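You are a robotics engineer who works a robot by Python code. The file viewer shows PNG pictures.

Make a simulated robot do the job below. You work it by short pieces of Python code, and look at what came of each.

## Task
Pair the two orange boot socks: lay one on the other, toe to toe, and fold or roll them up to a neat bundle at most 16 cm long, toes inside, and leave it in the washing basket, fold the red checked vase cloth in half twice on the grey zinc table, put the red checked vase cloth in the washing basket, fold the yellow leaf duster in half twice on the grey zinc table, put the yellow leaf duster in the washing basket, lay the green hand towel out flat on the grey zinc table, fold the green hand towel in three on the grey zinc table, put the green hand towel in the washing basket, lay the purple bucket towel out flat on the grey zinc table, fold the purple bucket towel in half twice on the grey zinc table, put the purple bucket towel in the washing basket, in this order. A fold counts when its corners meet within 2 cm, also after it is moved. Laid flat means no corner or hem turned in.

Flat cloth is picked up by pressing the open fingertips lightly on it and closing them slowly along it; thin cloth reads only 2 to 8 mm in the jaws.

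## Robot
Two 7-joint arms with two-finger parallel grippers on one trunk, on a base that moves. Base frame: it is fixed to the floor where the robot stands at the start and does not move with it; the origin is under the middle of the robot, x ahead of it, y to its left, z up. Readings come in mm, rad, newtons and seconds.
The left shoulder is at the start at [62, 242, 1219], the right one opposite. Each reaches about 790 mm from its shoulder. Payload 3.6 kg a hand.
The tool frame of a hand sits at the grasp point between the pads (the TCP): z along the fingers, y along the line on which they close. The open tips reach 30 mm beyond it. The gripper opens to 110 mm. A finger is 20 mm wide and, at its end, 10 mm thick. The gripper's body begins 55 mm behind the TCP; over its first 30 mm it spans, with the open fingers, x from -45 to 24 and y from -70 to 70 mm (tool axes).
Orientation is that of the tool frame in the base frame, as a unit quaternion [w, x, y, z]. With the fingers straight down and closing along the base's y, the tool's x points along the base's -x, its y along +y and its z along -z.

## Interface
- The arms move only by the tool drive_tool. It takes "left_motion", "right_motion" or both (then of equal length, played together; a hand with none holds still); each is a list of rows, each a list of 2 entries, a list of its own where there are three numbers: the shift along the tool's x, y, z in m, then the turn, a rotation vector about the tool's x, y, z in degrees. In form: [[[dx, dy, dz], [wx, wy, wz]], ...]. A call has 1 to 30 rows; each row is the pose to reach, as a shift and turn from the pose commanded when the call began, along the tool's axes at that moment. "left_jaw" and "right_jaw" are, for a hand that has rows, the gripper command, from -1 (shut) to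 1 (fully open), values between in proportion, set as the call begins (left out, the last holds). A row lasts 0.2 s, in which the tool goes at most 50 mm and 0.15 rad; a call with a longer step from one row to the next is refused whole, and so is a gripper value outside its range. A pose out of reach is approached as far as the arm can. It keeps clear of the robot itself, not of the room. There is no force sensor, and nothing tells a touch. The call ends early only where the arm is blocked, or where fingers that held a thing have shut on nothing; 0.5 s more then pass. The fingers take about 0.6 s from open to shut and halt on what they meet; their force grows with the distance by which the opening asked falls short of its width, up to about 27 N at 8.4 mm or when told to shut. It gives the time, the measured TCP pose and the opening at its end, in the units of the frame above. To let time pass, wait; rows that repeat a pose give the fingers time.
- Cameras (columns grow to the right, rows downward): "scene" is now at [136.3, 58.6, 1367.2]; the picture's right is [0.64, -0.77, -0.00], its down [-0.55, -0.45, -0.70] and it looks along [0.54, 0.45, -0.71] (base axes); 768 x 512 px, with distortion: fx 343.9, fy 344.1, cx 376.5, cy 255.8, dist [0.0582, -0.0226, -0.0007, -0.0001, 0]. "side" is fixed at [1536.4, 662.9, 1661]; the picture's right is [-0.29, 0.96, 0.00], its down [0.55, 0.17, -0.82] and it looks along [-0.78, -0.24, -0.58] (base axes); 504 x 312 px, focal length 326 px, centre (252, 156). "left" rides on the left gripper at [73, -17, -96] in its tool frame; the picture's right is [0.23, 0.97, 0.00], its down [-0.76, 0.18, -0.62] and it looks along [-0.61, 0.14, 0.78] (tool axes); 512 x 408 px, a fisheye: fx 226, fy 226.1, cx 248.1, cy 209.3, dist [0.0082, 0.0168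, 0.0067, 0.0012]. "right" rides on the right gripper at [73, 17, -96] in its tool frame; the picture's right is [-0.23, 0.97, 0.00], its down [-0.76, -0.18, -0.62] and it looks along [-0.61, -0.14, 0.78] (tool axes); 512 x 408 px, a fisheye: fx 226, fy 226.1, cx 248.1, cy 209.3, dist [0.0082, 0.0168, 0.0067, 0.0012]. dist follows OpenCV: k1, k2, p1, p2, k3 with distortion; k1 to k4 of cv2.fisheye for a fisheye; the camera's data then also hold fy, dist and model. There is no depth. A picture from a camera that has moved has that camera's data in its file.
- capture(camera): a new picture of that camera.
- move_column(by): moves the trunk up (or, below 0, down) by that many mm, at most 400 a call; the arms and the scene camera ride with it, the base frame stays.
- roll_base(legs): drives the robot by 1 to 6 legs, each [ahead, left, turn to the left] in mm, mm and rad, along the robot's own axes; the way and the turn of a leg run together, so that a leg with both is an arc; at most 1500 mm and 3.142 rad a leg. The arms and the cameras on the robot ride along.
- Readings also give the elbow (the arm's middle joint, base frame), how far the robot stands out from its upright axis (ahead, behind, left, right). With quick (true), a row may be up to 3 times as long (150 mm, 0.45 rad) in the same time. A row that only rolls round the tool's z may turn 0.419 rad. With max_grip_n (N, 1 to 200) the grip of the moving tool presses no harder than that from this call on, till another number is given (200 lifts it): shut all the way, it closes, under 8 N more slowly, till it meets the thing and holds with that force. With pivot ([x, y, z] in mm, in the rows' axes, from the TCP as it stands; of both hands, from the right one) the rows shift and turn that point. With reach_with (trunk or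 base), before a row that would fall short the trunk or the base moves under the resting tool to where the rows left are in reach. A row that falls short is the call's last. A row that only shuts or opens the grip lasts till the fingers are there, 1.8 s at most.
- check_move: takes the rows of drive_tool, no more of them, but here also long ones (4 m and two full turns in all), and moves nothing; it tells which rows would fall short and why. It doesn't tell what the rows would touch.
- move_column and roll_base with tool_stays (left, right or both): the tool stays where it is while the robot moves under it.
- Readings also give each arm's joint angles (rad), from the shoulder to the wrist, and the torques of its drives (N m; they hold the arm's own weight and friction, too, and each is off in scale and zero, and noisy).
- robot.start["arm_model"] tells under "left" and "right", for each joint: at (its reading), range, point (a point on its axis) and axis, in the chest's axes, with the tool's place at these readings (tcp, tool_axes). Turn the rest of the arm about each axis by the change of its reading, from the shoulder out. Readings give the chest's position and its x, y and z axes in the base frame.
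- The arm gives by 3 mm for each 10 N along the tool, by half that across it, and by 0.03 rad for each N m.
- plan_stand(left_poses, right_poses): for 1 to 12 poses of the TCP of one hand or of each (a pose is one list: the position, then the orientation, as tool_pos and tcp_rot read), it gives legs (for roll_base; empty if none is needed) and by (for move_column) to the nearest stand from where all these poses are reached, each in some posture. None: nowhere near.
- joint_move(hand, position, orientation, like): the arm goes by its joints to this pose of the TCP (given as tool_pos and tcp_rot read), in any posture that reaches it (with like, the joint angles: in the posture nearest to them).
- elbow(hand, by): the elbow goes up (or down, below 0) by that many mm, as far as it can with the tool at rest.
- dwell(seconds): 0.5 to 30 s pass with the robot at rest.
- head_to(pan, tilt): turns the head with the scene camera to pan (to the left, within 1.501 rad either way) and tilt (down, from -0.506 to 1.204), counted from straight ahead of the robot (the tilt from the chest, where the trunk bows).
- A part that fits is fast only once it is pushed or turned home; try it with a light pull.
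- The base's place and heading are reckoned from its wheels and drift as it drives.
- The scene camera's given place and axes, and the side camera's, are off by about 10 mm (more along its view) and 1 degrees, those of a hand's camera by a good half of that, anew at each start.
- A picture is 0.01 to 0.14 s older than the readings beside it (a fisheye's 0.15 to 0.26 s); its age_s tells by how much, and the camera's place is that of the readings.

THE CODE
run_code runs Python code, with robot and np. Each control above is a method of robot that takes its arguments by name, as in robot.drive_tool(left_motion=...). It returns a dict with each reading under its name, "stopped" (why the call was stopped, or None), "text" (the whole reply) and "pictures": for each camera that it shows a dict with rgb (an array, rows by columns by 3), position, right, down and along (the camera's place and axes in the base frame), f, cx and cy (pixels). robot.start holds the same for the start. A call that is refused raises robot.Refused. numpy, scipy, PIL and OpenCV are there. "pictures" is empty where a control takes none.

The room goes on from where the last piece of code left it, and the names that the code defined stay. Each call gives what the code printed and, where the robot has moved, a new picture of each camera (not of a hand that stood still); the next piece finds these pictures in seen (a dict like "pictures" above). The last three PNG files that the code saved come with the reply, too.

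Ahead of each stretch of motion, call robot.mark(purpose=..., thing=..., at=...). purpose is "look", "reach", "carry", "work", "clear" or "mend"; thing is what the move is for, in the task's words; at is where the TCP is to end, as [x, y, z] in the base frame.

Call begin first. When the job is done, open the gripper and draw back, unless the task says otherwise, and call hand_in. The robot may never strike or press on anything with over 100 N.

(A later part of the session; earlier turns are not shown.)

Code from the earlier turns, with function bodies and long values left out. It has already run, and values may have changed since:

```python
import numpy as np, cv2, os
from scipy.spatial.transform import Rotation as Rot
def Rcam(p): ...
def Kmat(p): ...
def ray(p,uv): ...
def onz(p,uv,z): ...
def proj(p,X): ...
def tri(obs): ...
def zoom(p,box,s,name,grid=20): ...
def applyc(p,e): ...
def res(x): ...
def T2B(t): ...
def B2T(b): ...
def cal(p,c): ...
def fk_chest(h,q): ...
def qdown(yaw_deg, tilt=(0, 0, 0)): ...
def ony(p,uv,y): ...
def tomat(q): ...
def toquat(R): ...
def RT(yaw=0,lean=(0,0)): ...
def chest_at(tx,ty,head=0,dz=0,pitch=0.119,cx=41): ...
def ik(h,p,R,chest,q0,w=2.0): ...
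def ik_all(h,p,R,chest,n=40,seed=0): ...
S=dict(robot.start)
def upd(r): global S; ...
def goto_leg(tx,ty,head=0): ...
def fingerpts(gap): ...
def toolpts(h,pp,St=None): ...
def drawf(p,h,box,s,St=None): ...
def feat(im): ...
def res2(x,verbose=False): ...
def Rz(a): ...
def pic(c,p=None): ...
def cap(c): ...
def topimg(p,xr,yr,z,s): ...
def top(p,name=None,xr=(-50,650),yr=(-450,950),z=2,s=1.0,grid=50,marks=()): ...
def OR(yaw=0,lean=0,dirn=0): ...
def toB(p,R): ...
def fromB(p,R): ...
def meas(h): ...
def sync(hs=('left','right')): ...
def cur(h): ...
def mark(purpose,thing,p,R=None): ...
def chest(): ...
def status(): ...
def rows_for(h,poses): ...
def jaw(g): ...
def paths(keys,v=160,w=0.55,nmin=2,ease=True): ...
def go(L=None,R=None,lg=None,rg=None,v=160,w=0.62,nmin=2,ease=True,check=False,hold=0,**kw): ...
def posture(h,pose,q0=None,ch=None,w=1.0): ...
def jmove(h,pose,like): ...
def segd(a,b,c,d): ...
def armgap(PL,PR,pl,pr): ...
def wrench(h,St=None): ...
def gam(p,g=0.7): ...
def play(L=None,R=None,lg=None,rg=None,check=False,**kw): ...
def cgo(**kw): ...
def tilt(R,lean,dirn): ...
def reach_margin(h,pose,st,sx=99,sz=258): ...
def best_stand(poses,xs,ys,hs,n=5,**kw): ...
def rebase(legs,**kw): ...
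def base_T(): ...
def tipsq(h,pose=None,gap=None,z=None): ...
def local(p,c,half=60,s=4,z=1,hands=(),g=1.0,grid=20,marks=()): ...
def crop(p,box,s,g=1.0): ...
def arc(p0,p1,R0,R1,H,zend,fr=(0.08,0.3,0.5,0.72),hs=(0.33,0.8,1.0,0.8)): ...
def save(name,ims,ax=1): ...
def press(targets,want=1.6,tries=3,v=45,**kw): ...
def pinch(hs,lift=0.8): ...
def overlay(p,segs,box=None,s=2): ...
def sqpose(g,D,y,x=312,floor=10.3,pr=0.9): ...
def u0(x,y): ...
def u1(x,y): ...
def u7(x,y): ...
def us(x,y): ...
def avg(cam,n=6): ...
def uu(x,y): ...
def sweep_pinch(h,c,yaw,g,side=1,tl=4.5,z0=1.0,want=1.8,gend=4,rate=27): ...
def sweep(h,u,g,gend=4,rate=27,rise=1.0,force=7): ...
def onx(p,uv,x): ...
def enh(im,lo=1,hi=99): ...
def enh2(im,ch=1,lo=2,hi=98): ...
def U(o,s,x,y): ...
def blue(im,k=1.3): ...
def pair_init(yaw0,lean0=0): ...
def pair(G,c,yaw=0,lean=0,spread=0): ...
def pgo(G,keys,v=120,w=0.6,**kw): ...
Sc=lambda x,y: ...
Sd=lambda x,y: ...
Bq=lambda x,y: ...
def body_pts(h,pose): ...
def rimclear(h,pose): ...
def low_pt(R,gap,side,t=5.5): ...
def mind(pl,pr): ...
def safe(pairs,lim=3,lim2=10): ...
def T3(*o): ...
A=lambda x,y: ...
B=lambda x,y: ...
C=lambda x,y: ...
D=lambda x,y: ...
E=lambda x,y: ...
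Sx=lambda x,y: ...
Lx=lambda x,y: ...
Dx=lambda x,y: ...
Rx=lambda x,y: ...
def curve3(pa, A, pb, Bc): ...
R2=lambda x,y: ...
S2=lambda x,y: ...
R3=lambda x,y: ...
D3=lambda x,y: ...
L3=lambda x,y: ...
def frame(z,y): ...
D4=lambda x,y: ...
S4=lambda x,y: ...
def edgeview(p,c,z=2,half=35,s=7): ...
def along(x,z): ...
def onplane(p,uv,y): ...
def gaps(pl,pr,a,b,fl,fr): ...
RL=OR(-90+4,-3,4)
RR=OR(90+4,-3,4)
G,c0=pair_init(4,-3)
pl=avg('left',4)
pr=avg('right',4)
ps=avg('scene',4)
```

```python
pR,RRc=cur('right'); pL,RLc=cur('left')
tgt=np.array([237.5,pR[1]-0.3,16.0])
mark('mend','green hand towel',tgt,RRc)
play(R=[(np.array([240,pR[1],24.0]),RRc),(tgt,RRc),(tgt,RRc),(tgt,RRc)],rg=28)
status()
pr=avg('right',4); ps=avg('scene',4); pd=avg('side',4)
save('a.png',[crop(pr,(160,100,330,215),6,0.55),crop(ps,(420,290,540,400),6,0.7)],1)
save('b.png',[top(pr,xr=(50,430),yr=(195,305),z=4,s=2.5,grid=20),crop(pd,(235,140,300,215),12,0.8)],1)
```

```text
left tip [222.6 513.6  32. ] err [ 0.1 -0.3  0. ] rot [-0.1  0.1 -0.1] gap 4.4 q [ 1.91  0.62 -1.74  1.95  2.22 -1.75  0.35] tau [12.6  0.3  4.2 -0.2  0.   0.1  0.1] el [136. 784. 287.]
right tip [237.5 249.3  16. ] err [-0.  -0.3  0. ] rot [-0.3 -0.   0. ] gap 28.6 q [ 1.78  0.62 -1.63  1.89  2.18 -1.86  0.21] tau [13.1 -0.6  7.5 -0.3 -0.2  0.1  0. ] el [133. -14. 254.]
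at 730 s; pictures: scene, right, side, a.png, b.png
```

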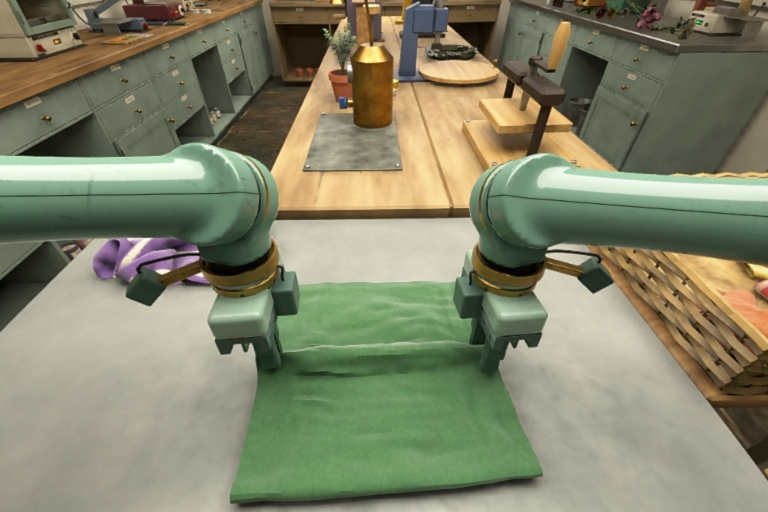

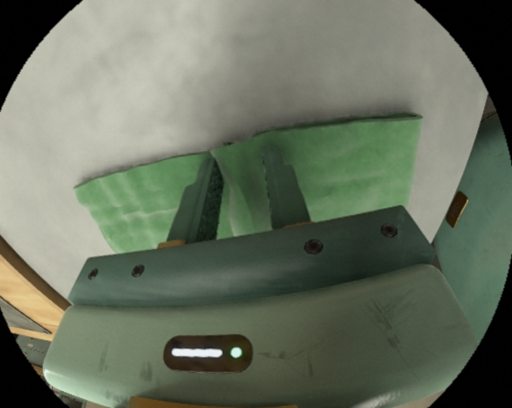

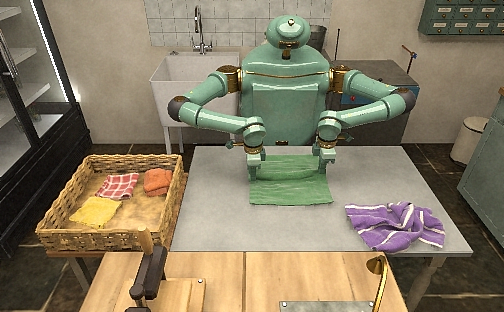

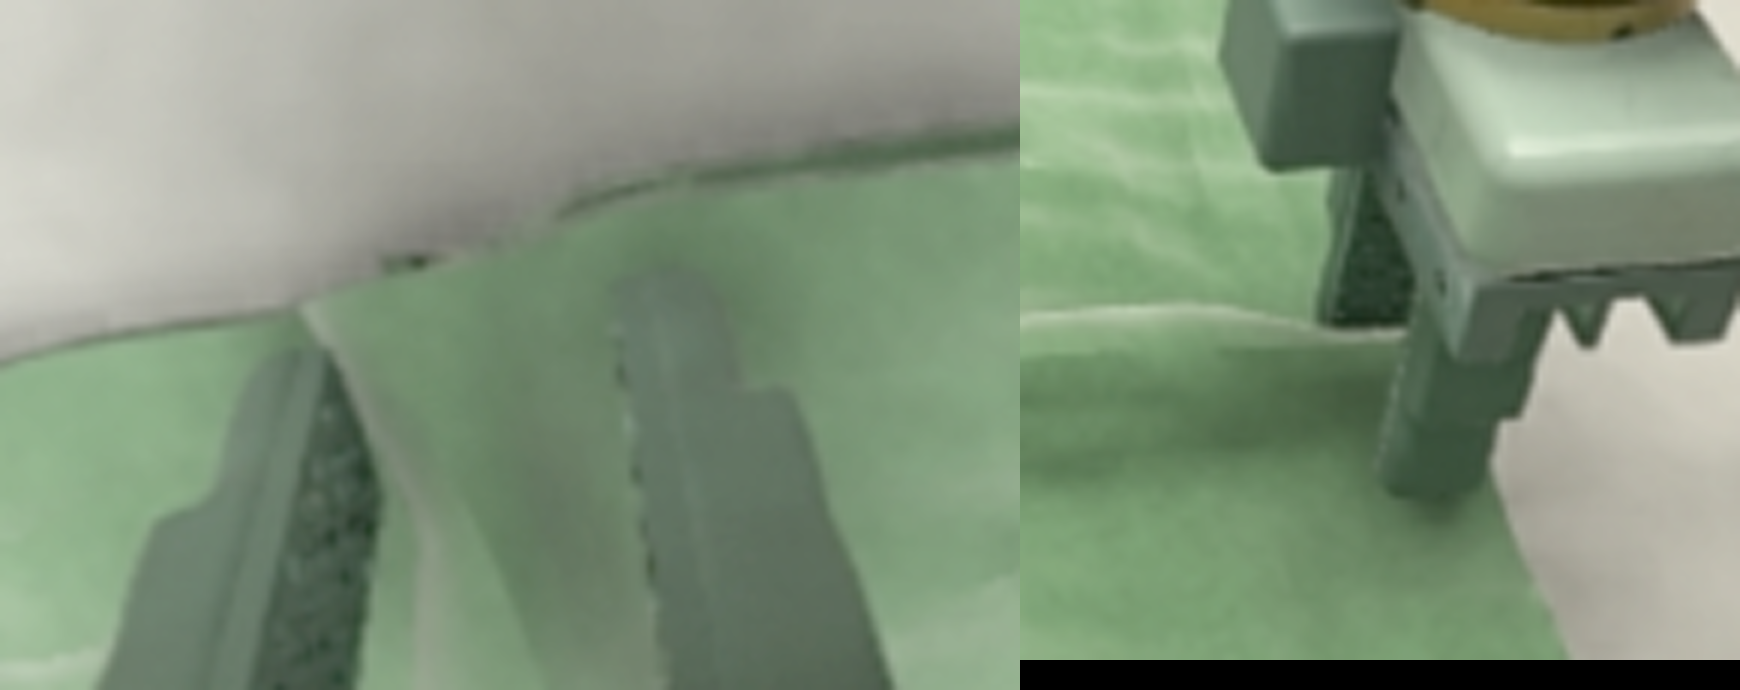

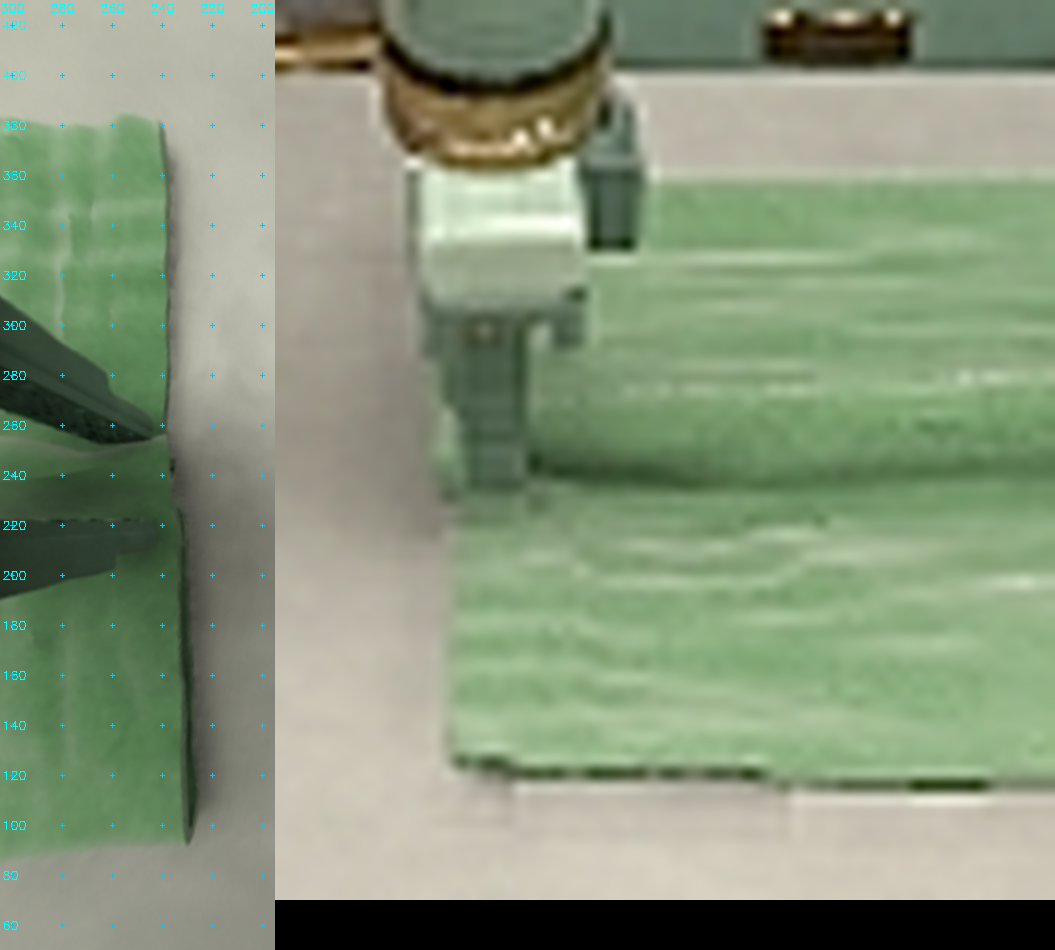

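```python
tgt=np.array([237.0,pR[1]-0.3,14.8])
play(R=[(tgt,RRc)],rg=0,max_grip_n=7)
print(S['right_finger_gap'])
play(R=[(tgt,RRc)],rg=0,max_grip_n=22)
print(S['right_finger_gap'])
go(R=[(np.array([236.0,pR[1]-0.3,32]),RRc)],v=60)
status()
pl=avg('left',4);pr=avg('right',4); ps=avg('scene',4)
save('a.png',[crop(pl,(200,105,330,215),6.3,0.55),crop(pr,(175,95,305,205),6.3,0.55)],1)
save('b.png',[top(pl,xr=(50,430),yr=(460,570),z=4,s=3,grid=20),top(ps,xr=(50,430),yr=(230,540),z=6,s=3,grid=20),top(pr,xr=(50,430),yr=(195,305),z=4,s=3,grid=20)],1)
```

```text
14.3
8.3
left tip [222.7 513.5  31.9] err [ 0.2 -0.3 -0.1] rot [-0.1  0.1 -0.1] gap 4.4 q [ 1.91  0.62 -1.74  1.95  2.22 -1.75  0.35] tau [12.8  0.5  4.5 -0.   0.   0.   0.1] el [136. 784. 287.]
right tip [235.6 248.9  31.9] err [-0.4 -0.7 -0.1] rot [-0.1  0.1 -0.1] gap 7.5 q [ 1.82  0.63 -1.63  1.9   2.23 -1.88  0.22] tau [13.7  0.2  7.7 -0.2 -0.1 -0.1 -0. ] el [132. -16. 264.]
at 733 s; pictures: scene, right, side, a.png, b.png
```

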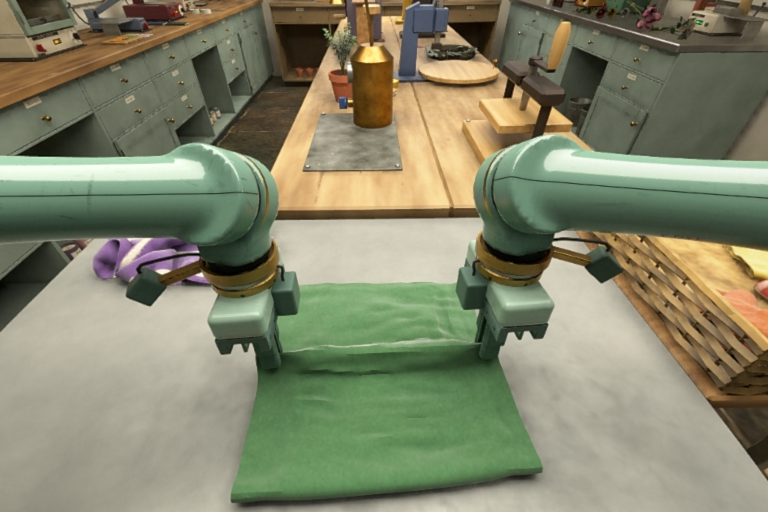

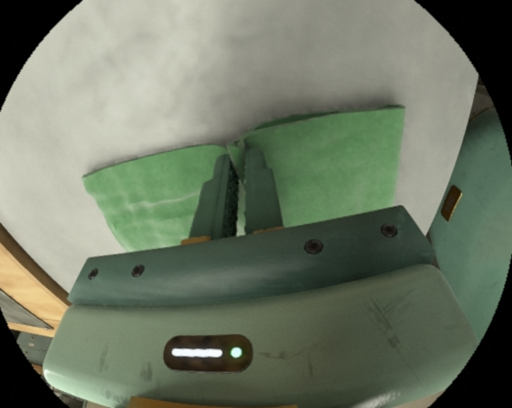

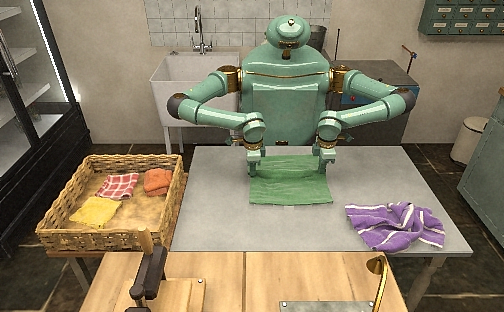

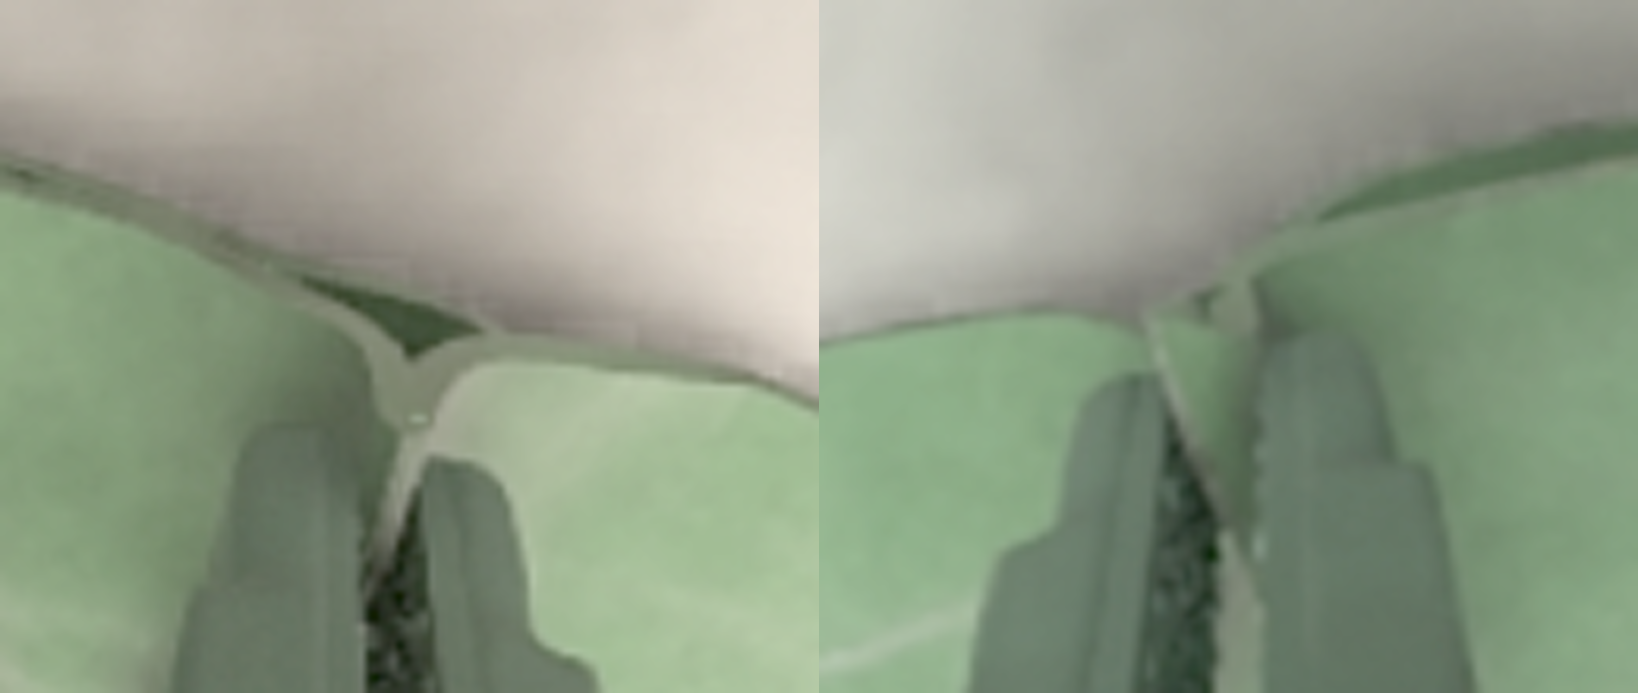

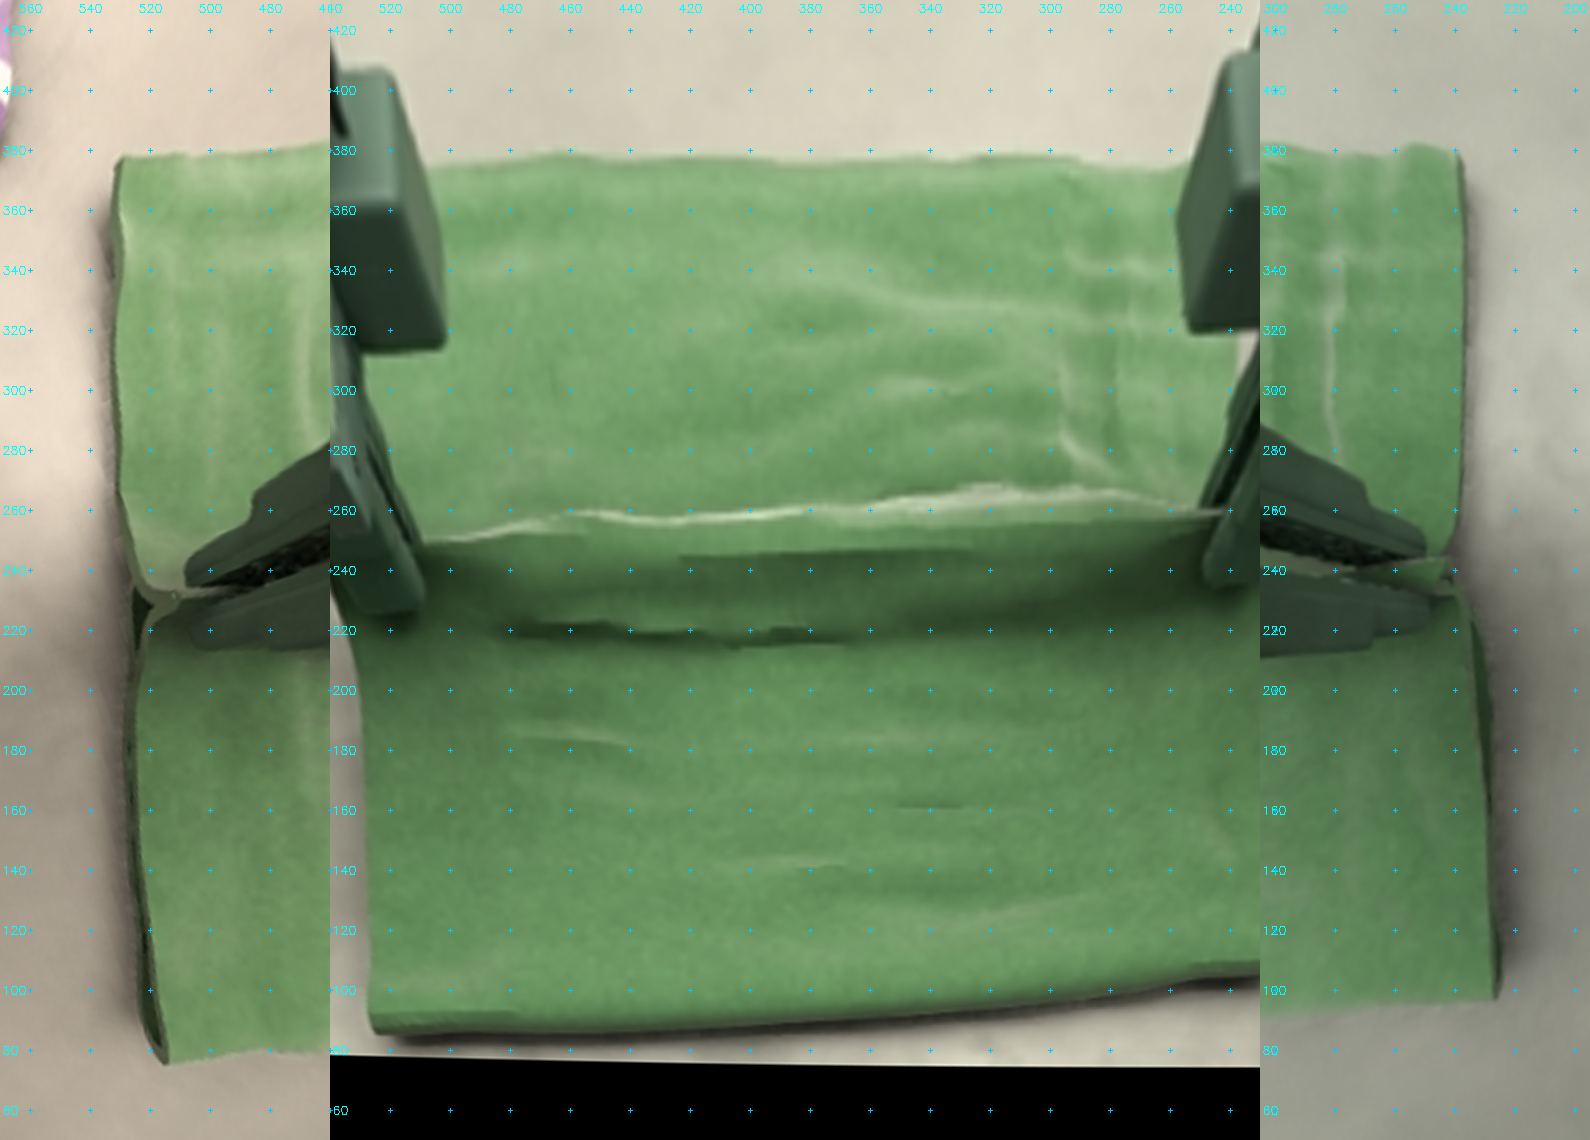

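```python
tgt=np.array([237.0,275,24.0])
mark('mend','green hand towel',tgt,RRc)
play(R=[(np.array([237,250,25.0]),RRc),(np.array([238,252,24.0]),RRc),(np.array([237.5,264,24.0]),RRc),(tgt,RRc),(tgt,RRc)],rg=34)
status()
pr=avg('right',4); ps=avg('scene',4); pd=avg('side',4)
save('a.png',[crop(pr,(160,90,330,215),5.5,0.55),crop(ps,(400,290,530,400),6,0.7)],1)
save('b.png',[top(pr,xr=(50,430),yr=(195,335),z=4,s=2.5,grid=20),crop(pd,(235,140,340,215),12,0.8)],1)
```

```text
left tip [222.6 513.4  31.9] err [ 0.1 -0.4 -0.1] rot [-0.1  0.1 -0.1] gap 4.4 q [ 1.91  0.62 -1.74  1.95  2.22 -1.75  0.35] tau [12.7  0.8  5.  -0.6  0.1  0.1  0.1] el [136. 784. 287.]
right tip [236.4 274.8  24. ] err [-0.6 -0.2  0. ] rot [-0.3  0.2 -0. ] gap 33.5 q [ 1.78  0.55 -1.62  1.86  2.21 -1.88  0.26] tau [13.6  0.3  8.  -0.2 -0.2  0.1 -0.1] el [145.   7. 257.]
at 735 s; pictures: scene, right, side, a.png, b.png
```

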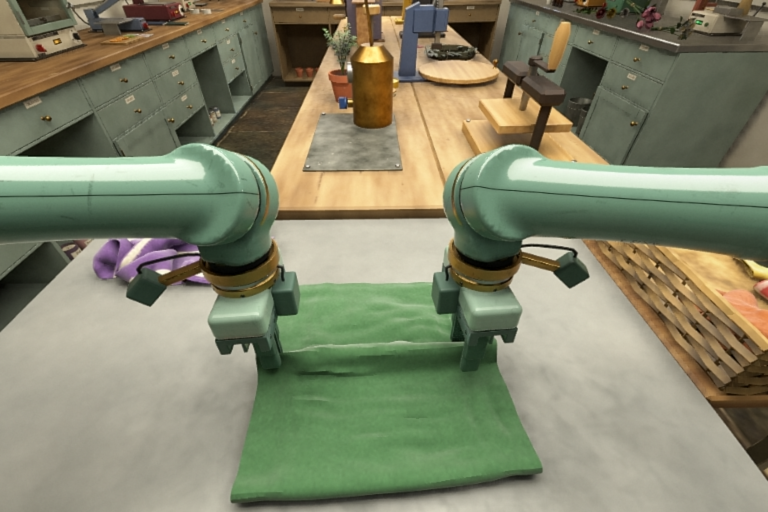

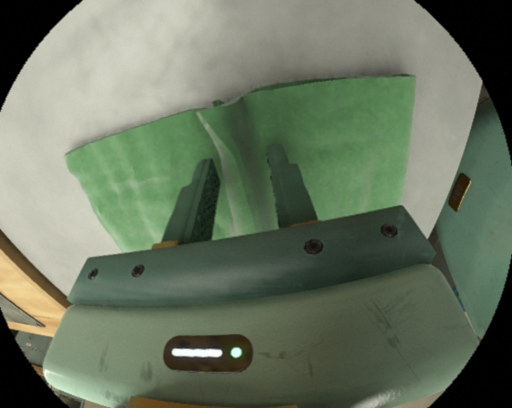

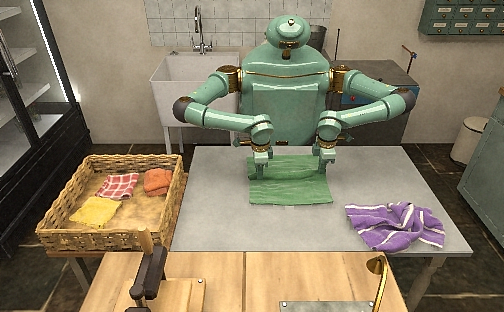

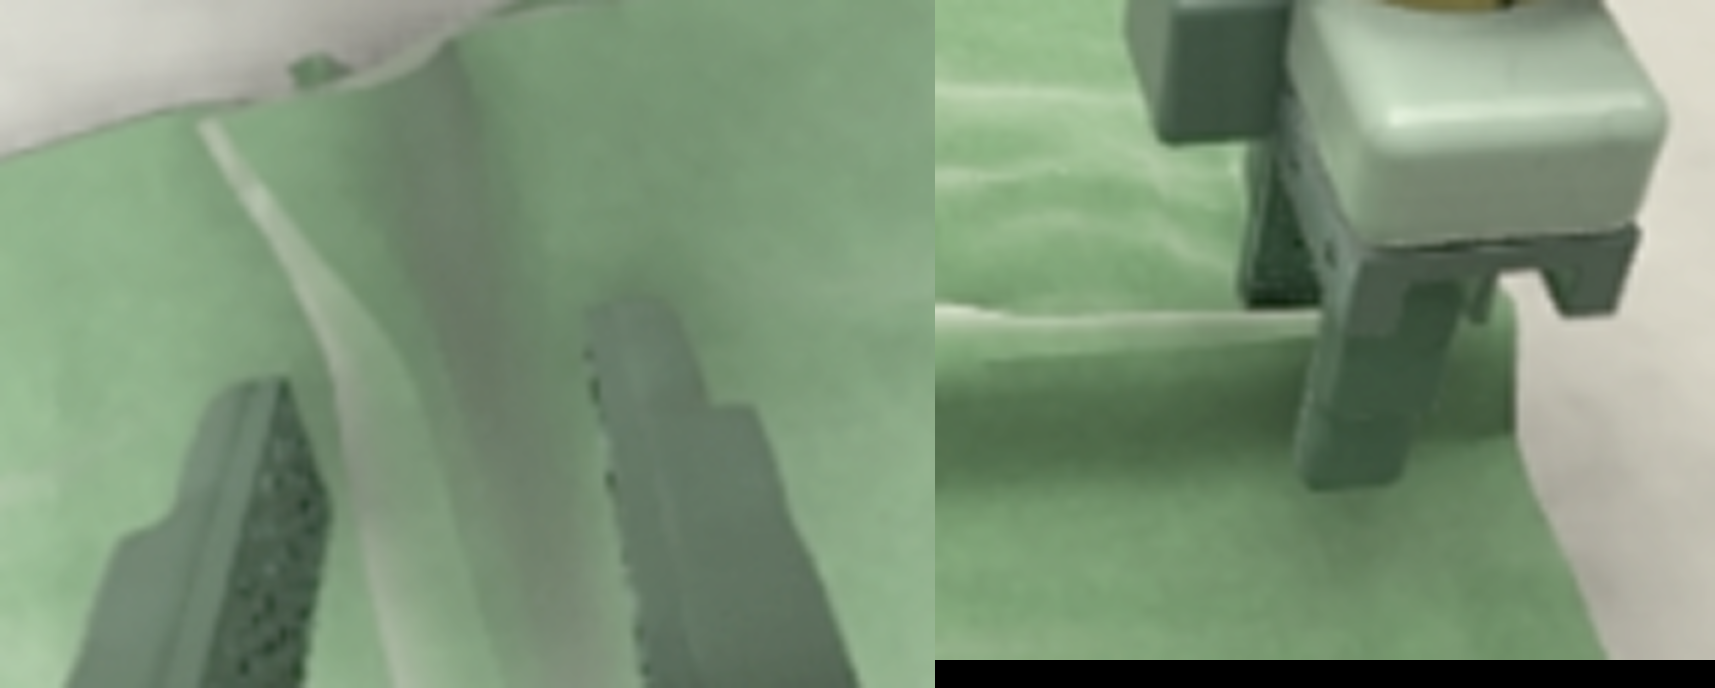

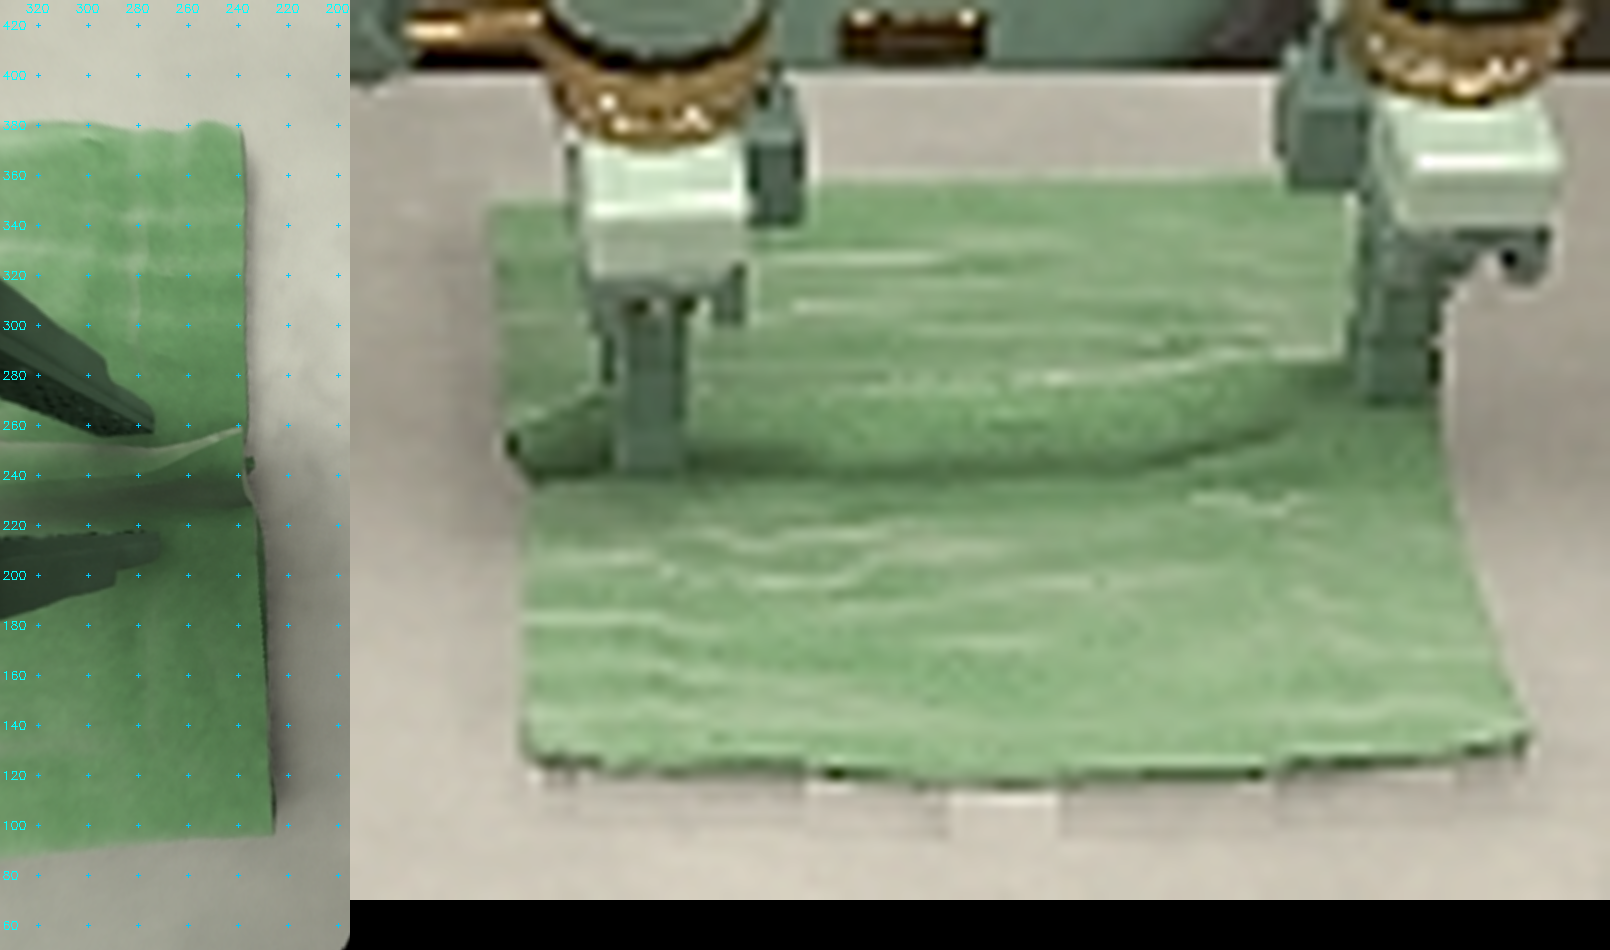

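```python
print(T3((pr,U((160,90),5.5,205,123)),(pd,U((235,140),12,160,432))))
print(T3((pr,U((160,90),5.5,205,123)),(ps,U((400,290),6,1505-935,288))))
def onx(p,uv,x):
    d=ray(p,uv); o=np.array(p['position'],float); return o+d*((x-o[0])/d[:,0])[:,None]
for u in [(1300-935,312),(1200-935,311),(1050-935,314),(20,305)]:
    print([onx(ps,U((400,290),6,*u),x)[0].round(1) for x in (242,246,250)])
for u in [(335,380),(365,520)]:
    print([onz(pr,U((160,90),5.5,*u),z)[0].round(1) for z in (24,30,36)])
print('flap end',[onz(pr,U((160,90),5.5,292,65),z)[0].round(1) for z in (3,10,17)])
```

```text
(array([253.4, 235.1,  29.4]), array([1.5, 1.5]))
(array([252. , 232.2,  30.5]), array([1.8, 1.8]))
[array([242. , 277.4,  34.1]), array([246. , 275.7,  28.5]), array([250. , 274.1,  22.8])]
[array([242. , 298.6,  34.7]), array([246. , 297.2,  29.1]), array([250. , 295.9,  23.5])]
[array([242. , 330.2,  34.2]), array([246. , 329.4,  28.5]), array([250. , 328.5,  22.9])]
[array([242. , 350.5,  37.7]), array([246. , 350. ,  32.1]), array([250. , 349.4,  26.5])]
[array([247.8, 266.7,  24. ]), array([246.9, 264. ,  30. ]), array([246. , 261.3,  36. ])]
[array([248.3, 285.7,  24. ]), array([247.4, 282.1,  30. ]), array([246.5, 278.5,  36. ])]
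flap end [array([247.1, 234.2,   3. ]), array([246.3, 233. ,  10. ]), array([245.4, 231.8,  17. ])]
at 735 s; pictures: none, as the robot has not moved
```

```python
tgt=np.array([238.0,273,22.0])
play(R=[(tgt,RRc)],rg=0,max_grip_n=7)
print(S['right_finger_gap'])
play(R=[(tgt,RRc)],rg=0,max_grip_n=22)
print(S['right_finger_gap'])
if S['right_finger_gap']>3:
    go(R=[(np.array([236.0,272,45]),RRc)],L=[(pL+[-1,0,13],RLc)],v=60)
status()
pl=avg('left',4);pr=avg('right',4); ps=avg('scene',4)
save('a.png',[crop(pl,(200,85,330,215),6.3,0.55),crop(pr,(165,75,295,205),6.3,0.55)],1)
save('b.png',[top(pl,xr=(50,430),yr=(460,570),z=4,s=3,grid=20),top(ps,xr=(50,430),yr=(230,540),z=6,s=3,grid=20),top(pr,xr=(50,430),yr=(195,305),z=4,s=3,grid=20)],1)
```

```text
18.5
7.3
left tip [221.6 514.1  44.8] err [ 0.1  0.3 -0.2] rot [-0.2  0.1 -0.1] gap 4.4 q [ 1.94  0.62 -1.74  1.95  2.26 -1.76  0.36] tau [12.6  0.2  4.4 -0.5 -0.  -0.   0.1] el [134. 786. 295.]
right tip [235.4 271.6  45.6] err [-0.6 -0.4  0.6] rot [-0.1  0.1 -0.1] gap 7.0 q [ 1.84  0.56 -1.61  1.87  2.27 -1.9   0.28] tau [14.   0.2  7.5 -0.8 -0.2 -0.1 -0. ] el [142.   3. 272.]
at 738 s; pictures: scene, right, left, side, a.png, b.png
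```

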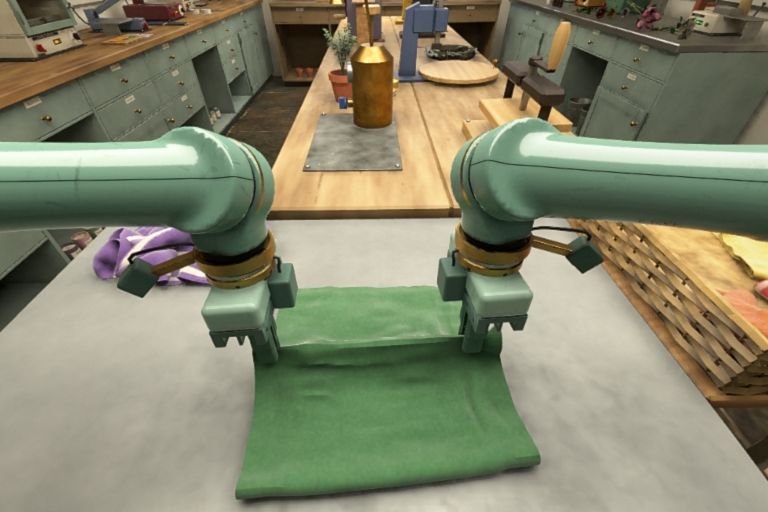

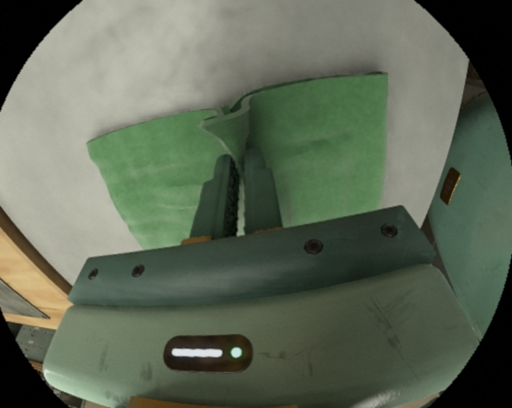

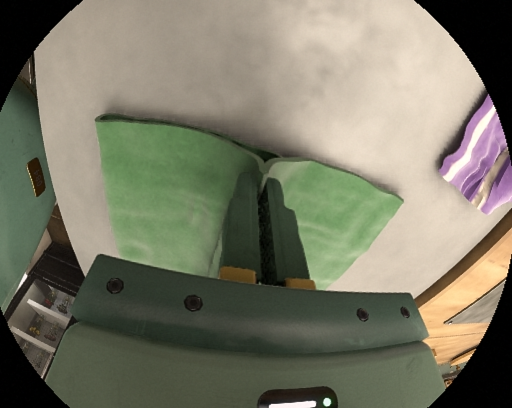

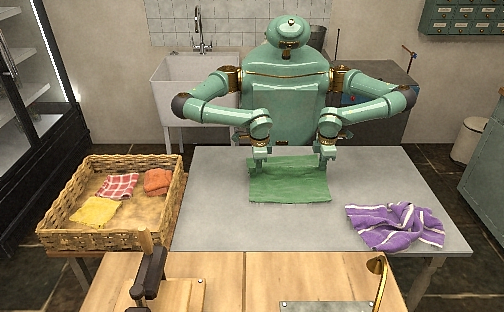

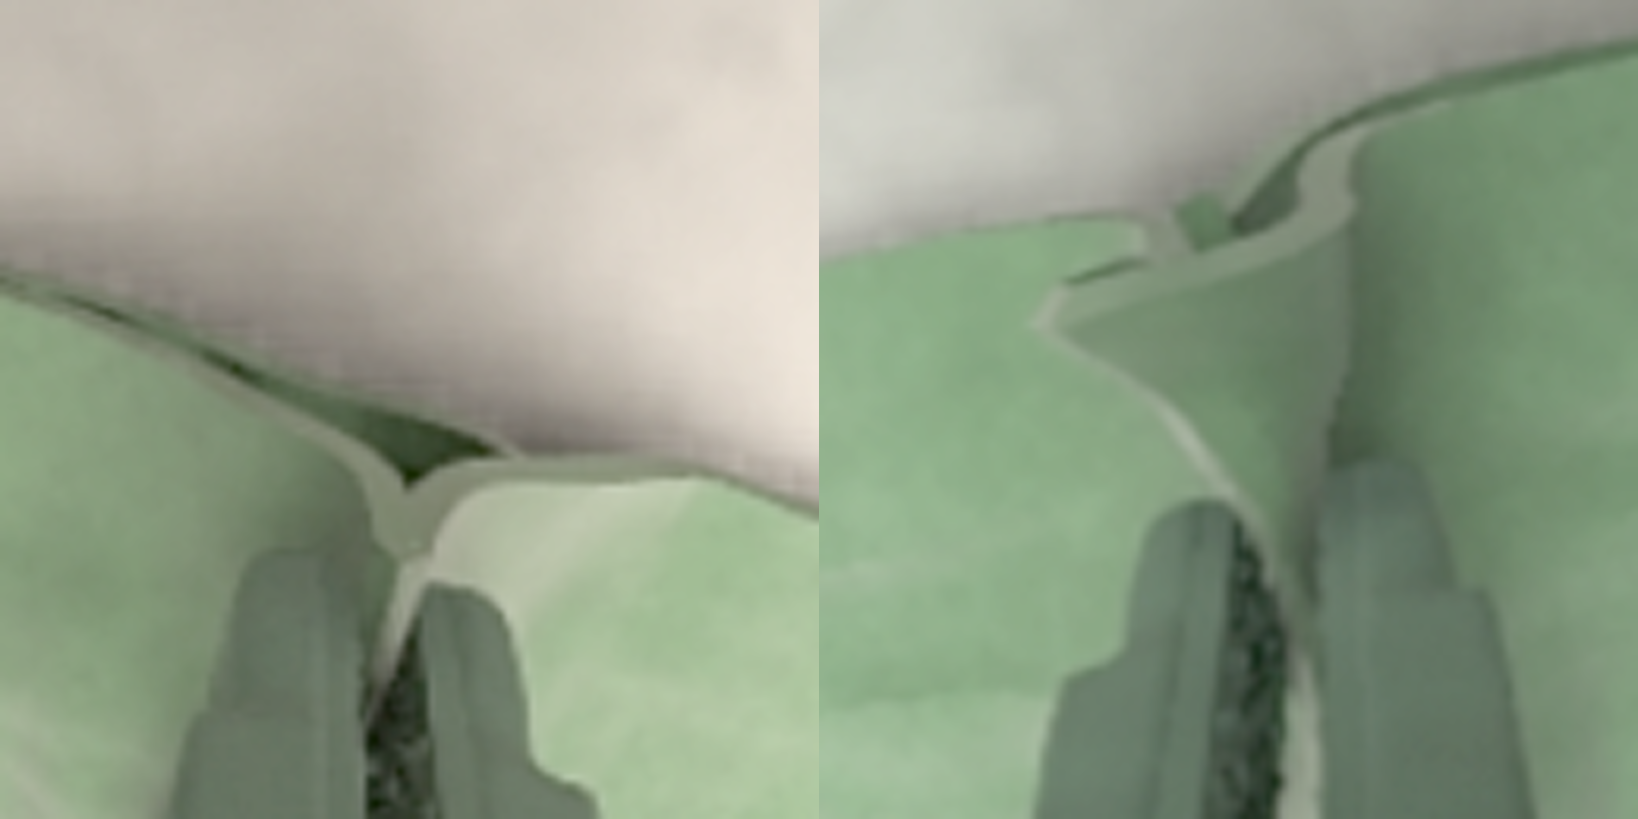

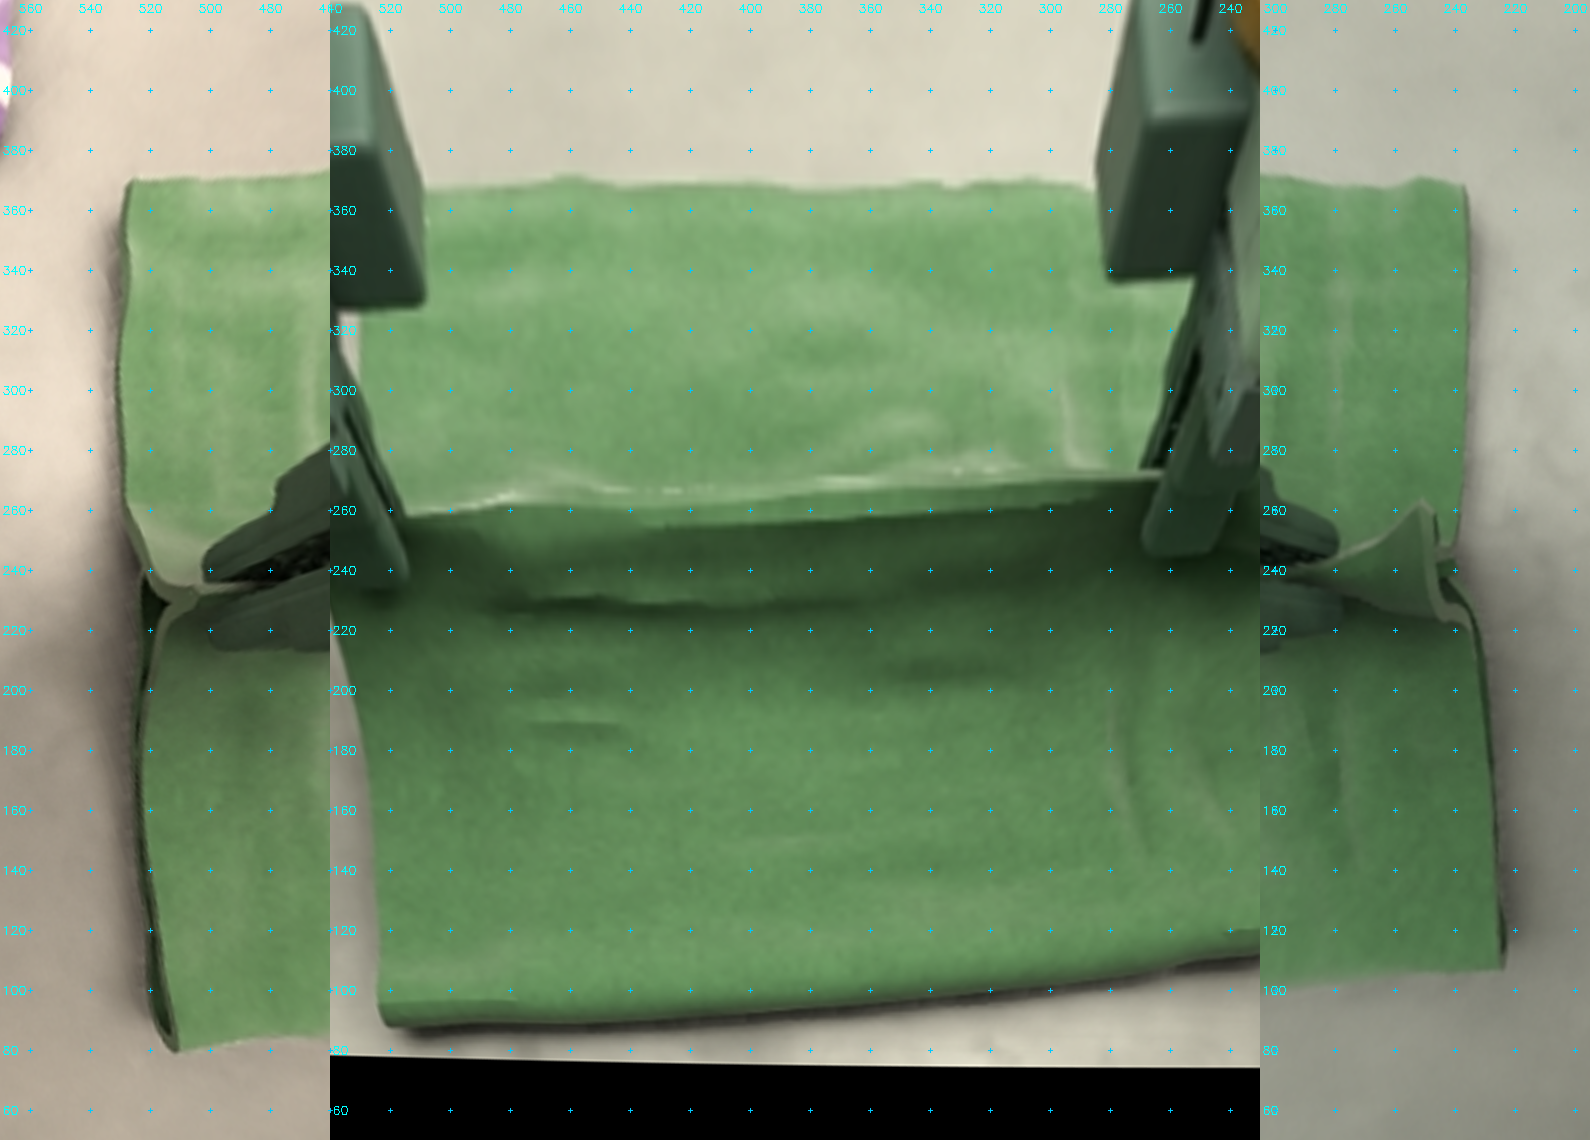

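```python
pL,RLc=cur('left'); pR,RRc=cur('right')
mark('mend','green hand towel',np.array([223,514,20.]),RLc)
go(L=[(np.array([224,514,20.]),RLc)],R=[(np.array([238,272,24.]),RRc)],v=90)
play(L=[cur('left')]*2,R=[cur('right')]*2,lg=42,rg=42)
RL=OR(-90,-4,0); RR=OR(90,-4,0)
mark('reach','green hand towel',np.array([350,512,35.]),RL)
go(L=[(np.array([226,514,55.]),RLc),(np.array([290,513,62.]),RL),(np.array([348,512,38.]),RL)],
   R=[(np.array([240,272,58.]),RRc),(np.array([295,260,64.]),RR),(np.array([350,252,38.]),RR)],v=150)
status()
pl=avg('left',4);pr=avg('right',4); ps=avg('scene',4)
save('a.png',[crop(pl,(60,60,460,300),2.1,0.8),crop(pr,(50,60,450,300),2.1,0.8)],1)
save('b.png',[top(pl,xr=(50,430),yr=(460,570),z=4,s=3,grid=20),top(ps,xr=(50,430),yr=(230,540),z=6,s=3,grid=20),top(pr,xr=(50,430),yr=(195,305),z=4,s=3,grid=20)],1)
```

```text
left tip [348.  512.2  38.3] err [-0.   0.2  0.3] rot [-0.2 -0.3  0. ] gap 42.4 q [ 1.84  0.4  -1.67  1.32  2.3  -1.88 -0.06] tau [15.4  0.8  4.4 -0.1 -0.   0.   0.1] el [163. 724. 273.]
right tip [349.7 251.3  38.1] err [-0.3 -0.7  0.1] rot [0.  0.  0.2] gap 42.1 q [ 1.78  0.41 -1.57  1.31  2.27 -1.97 -0.04] tau [16.8  0.3  7.4 -0.  -0.2  0.  -0. ] el [160.  46. 258.]
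at 742 s; pictures: scene, right, left, side, a.png, b.png
```

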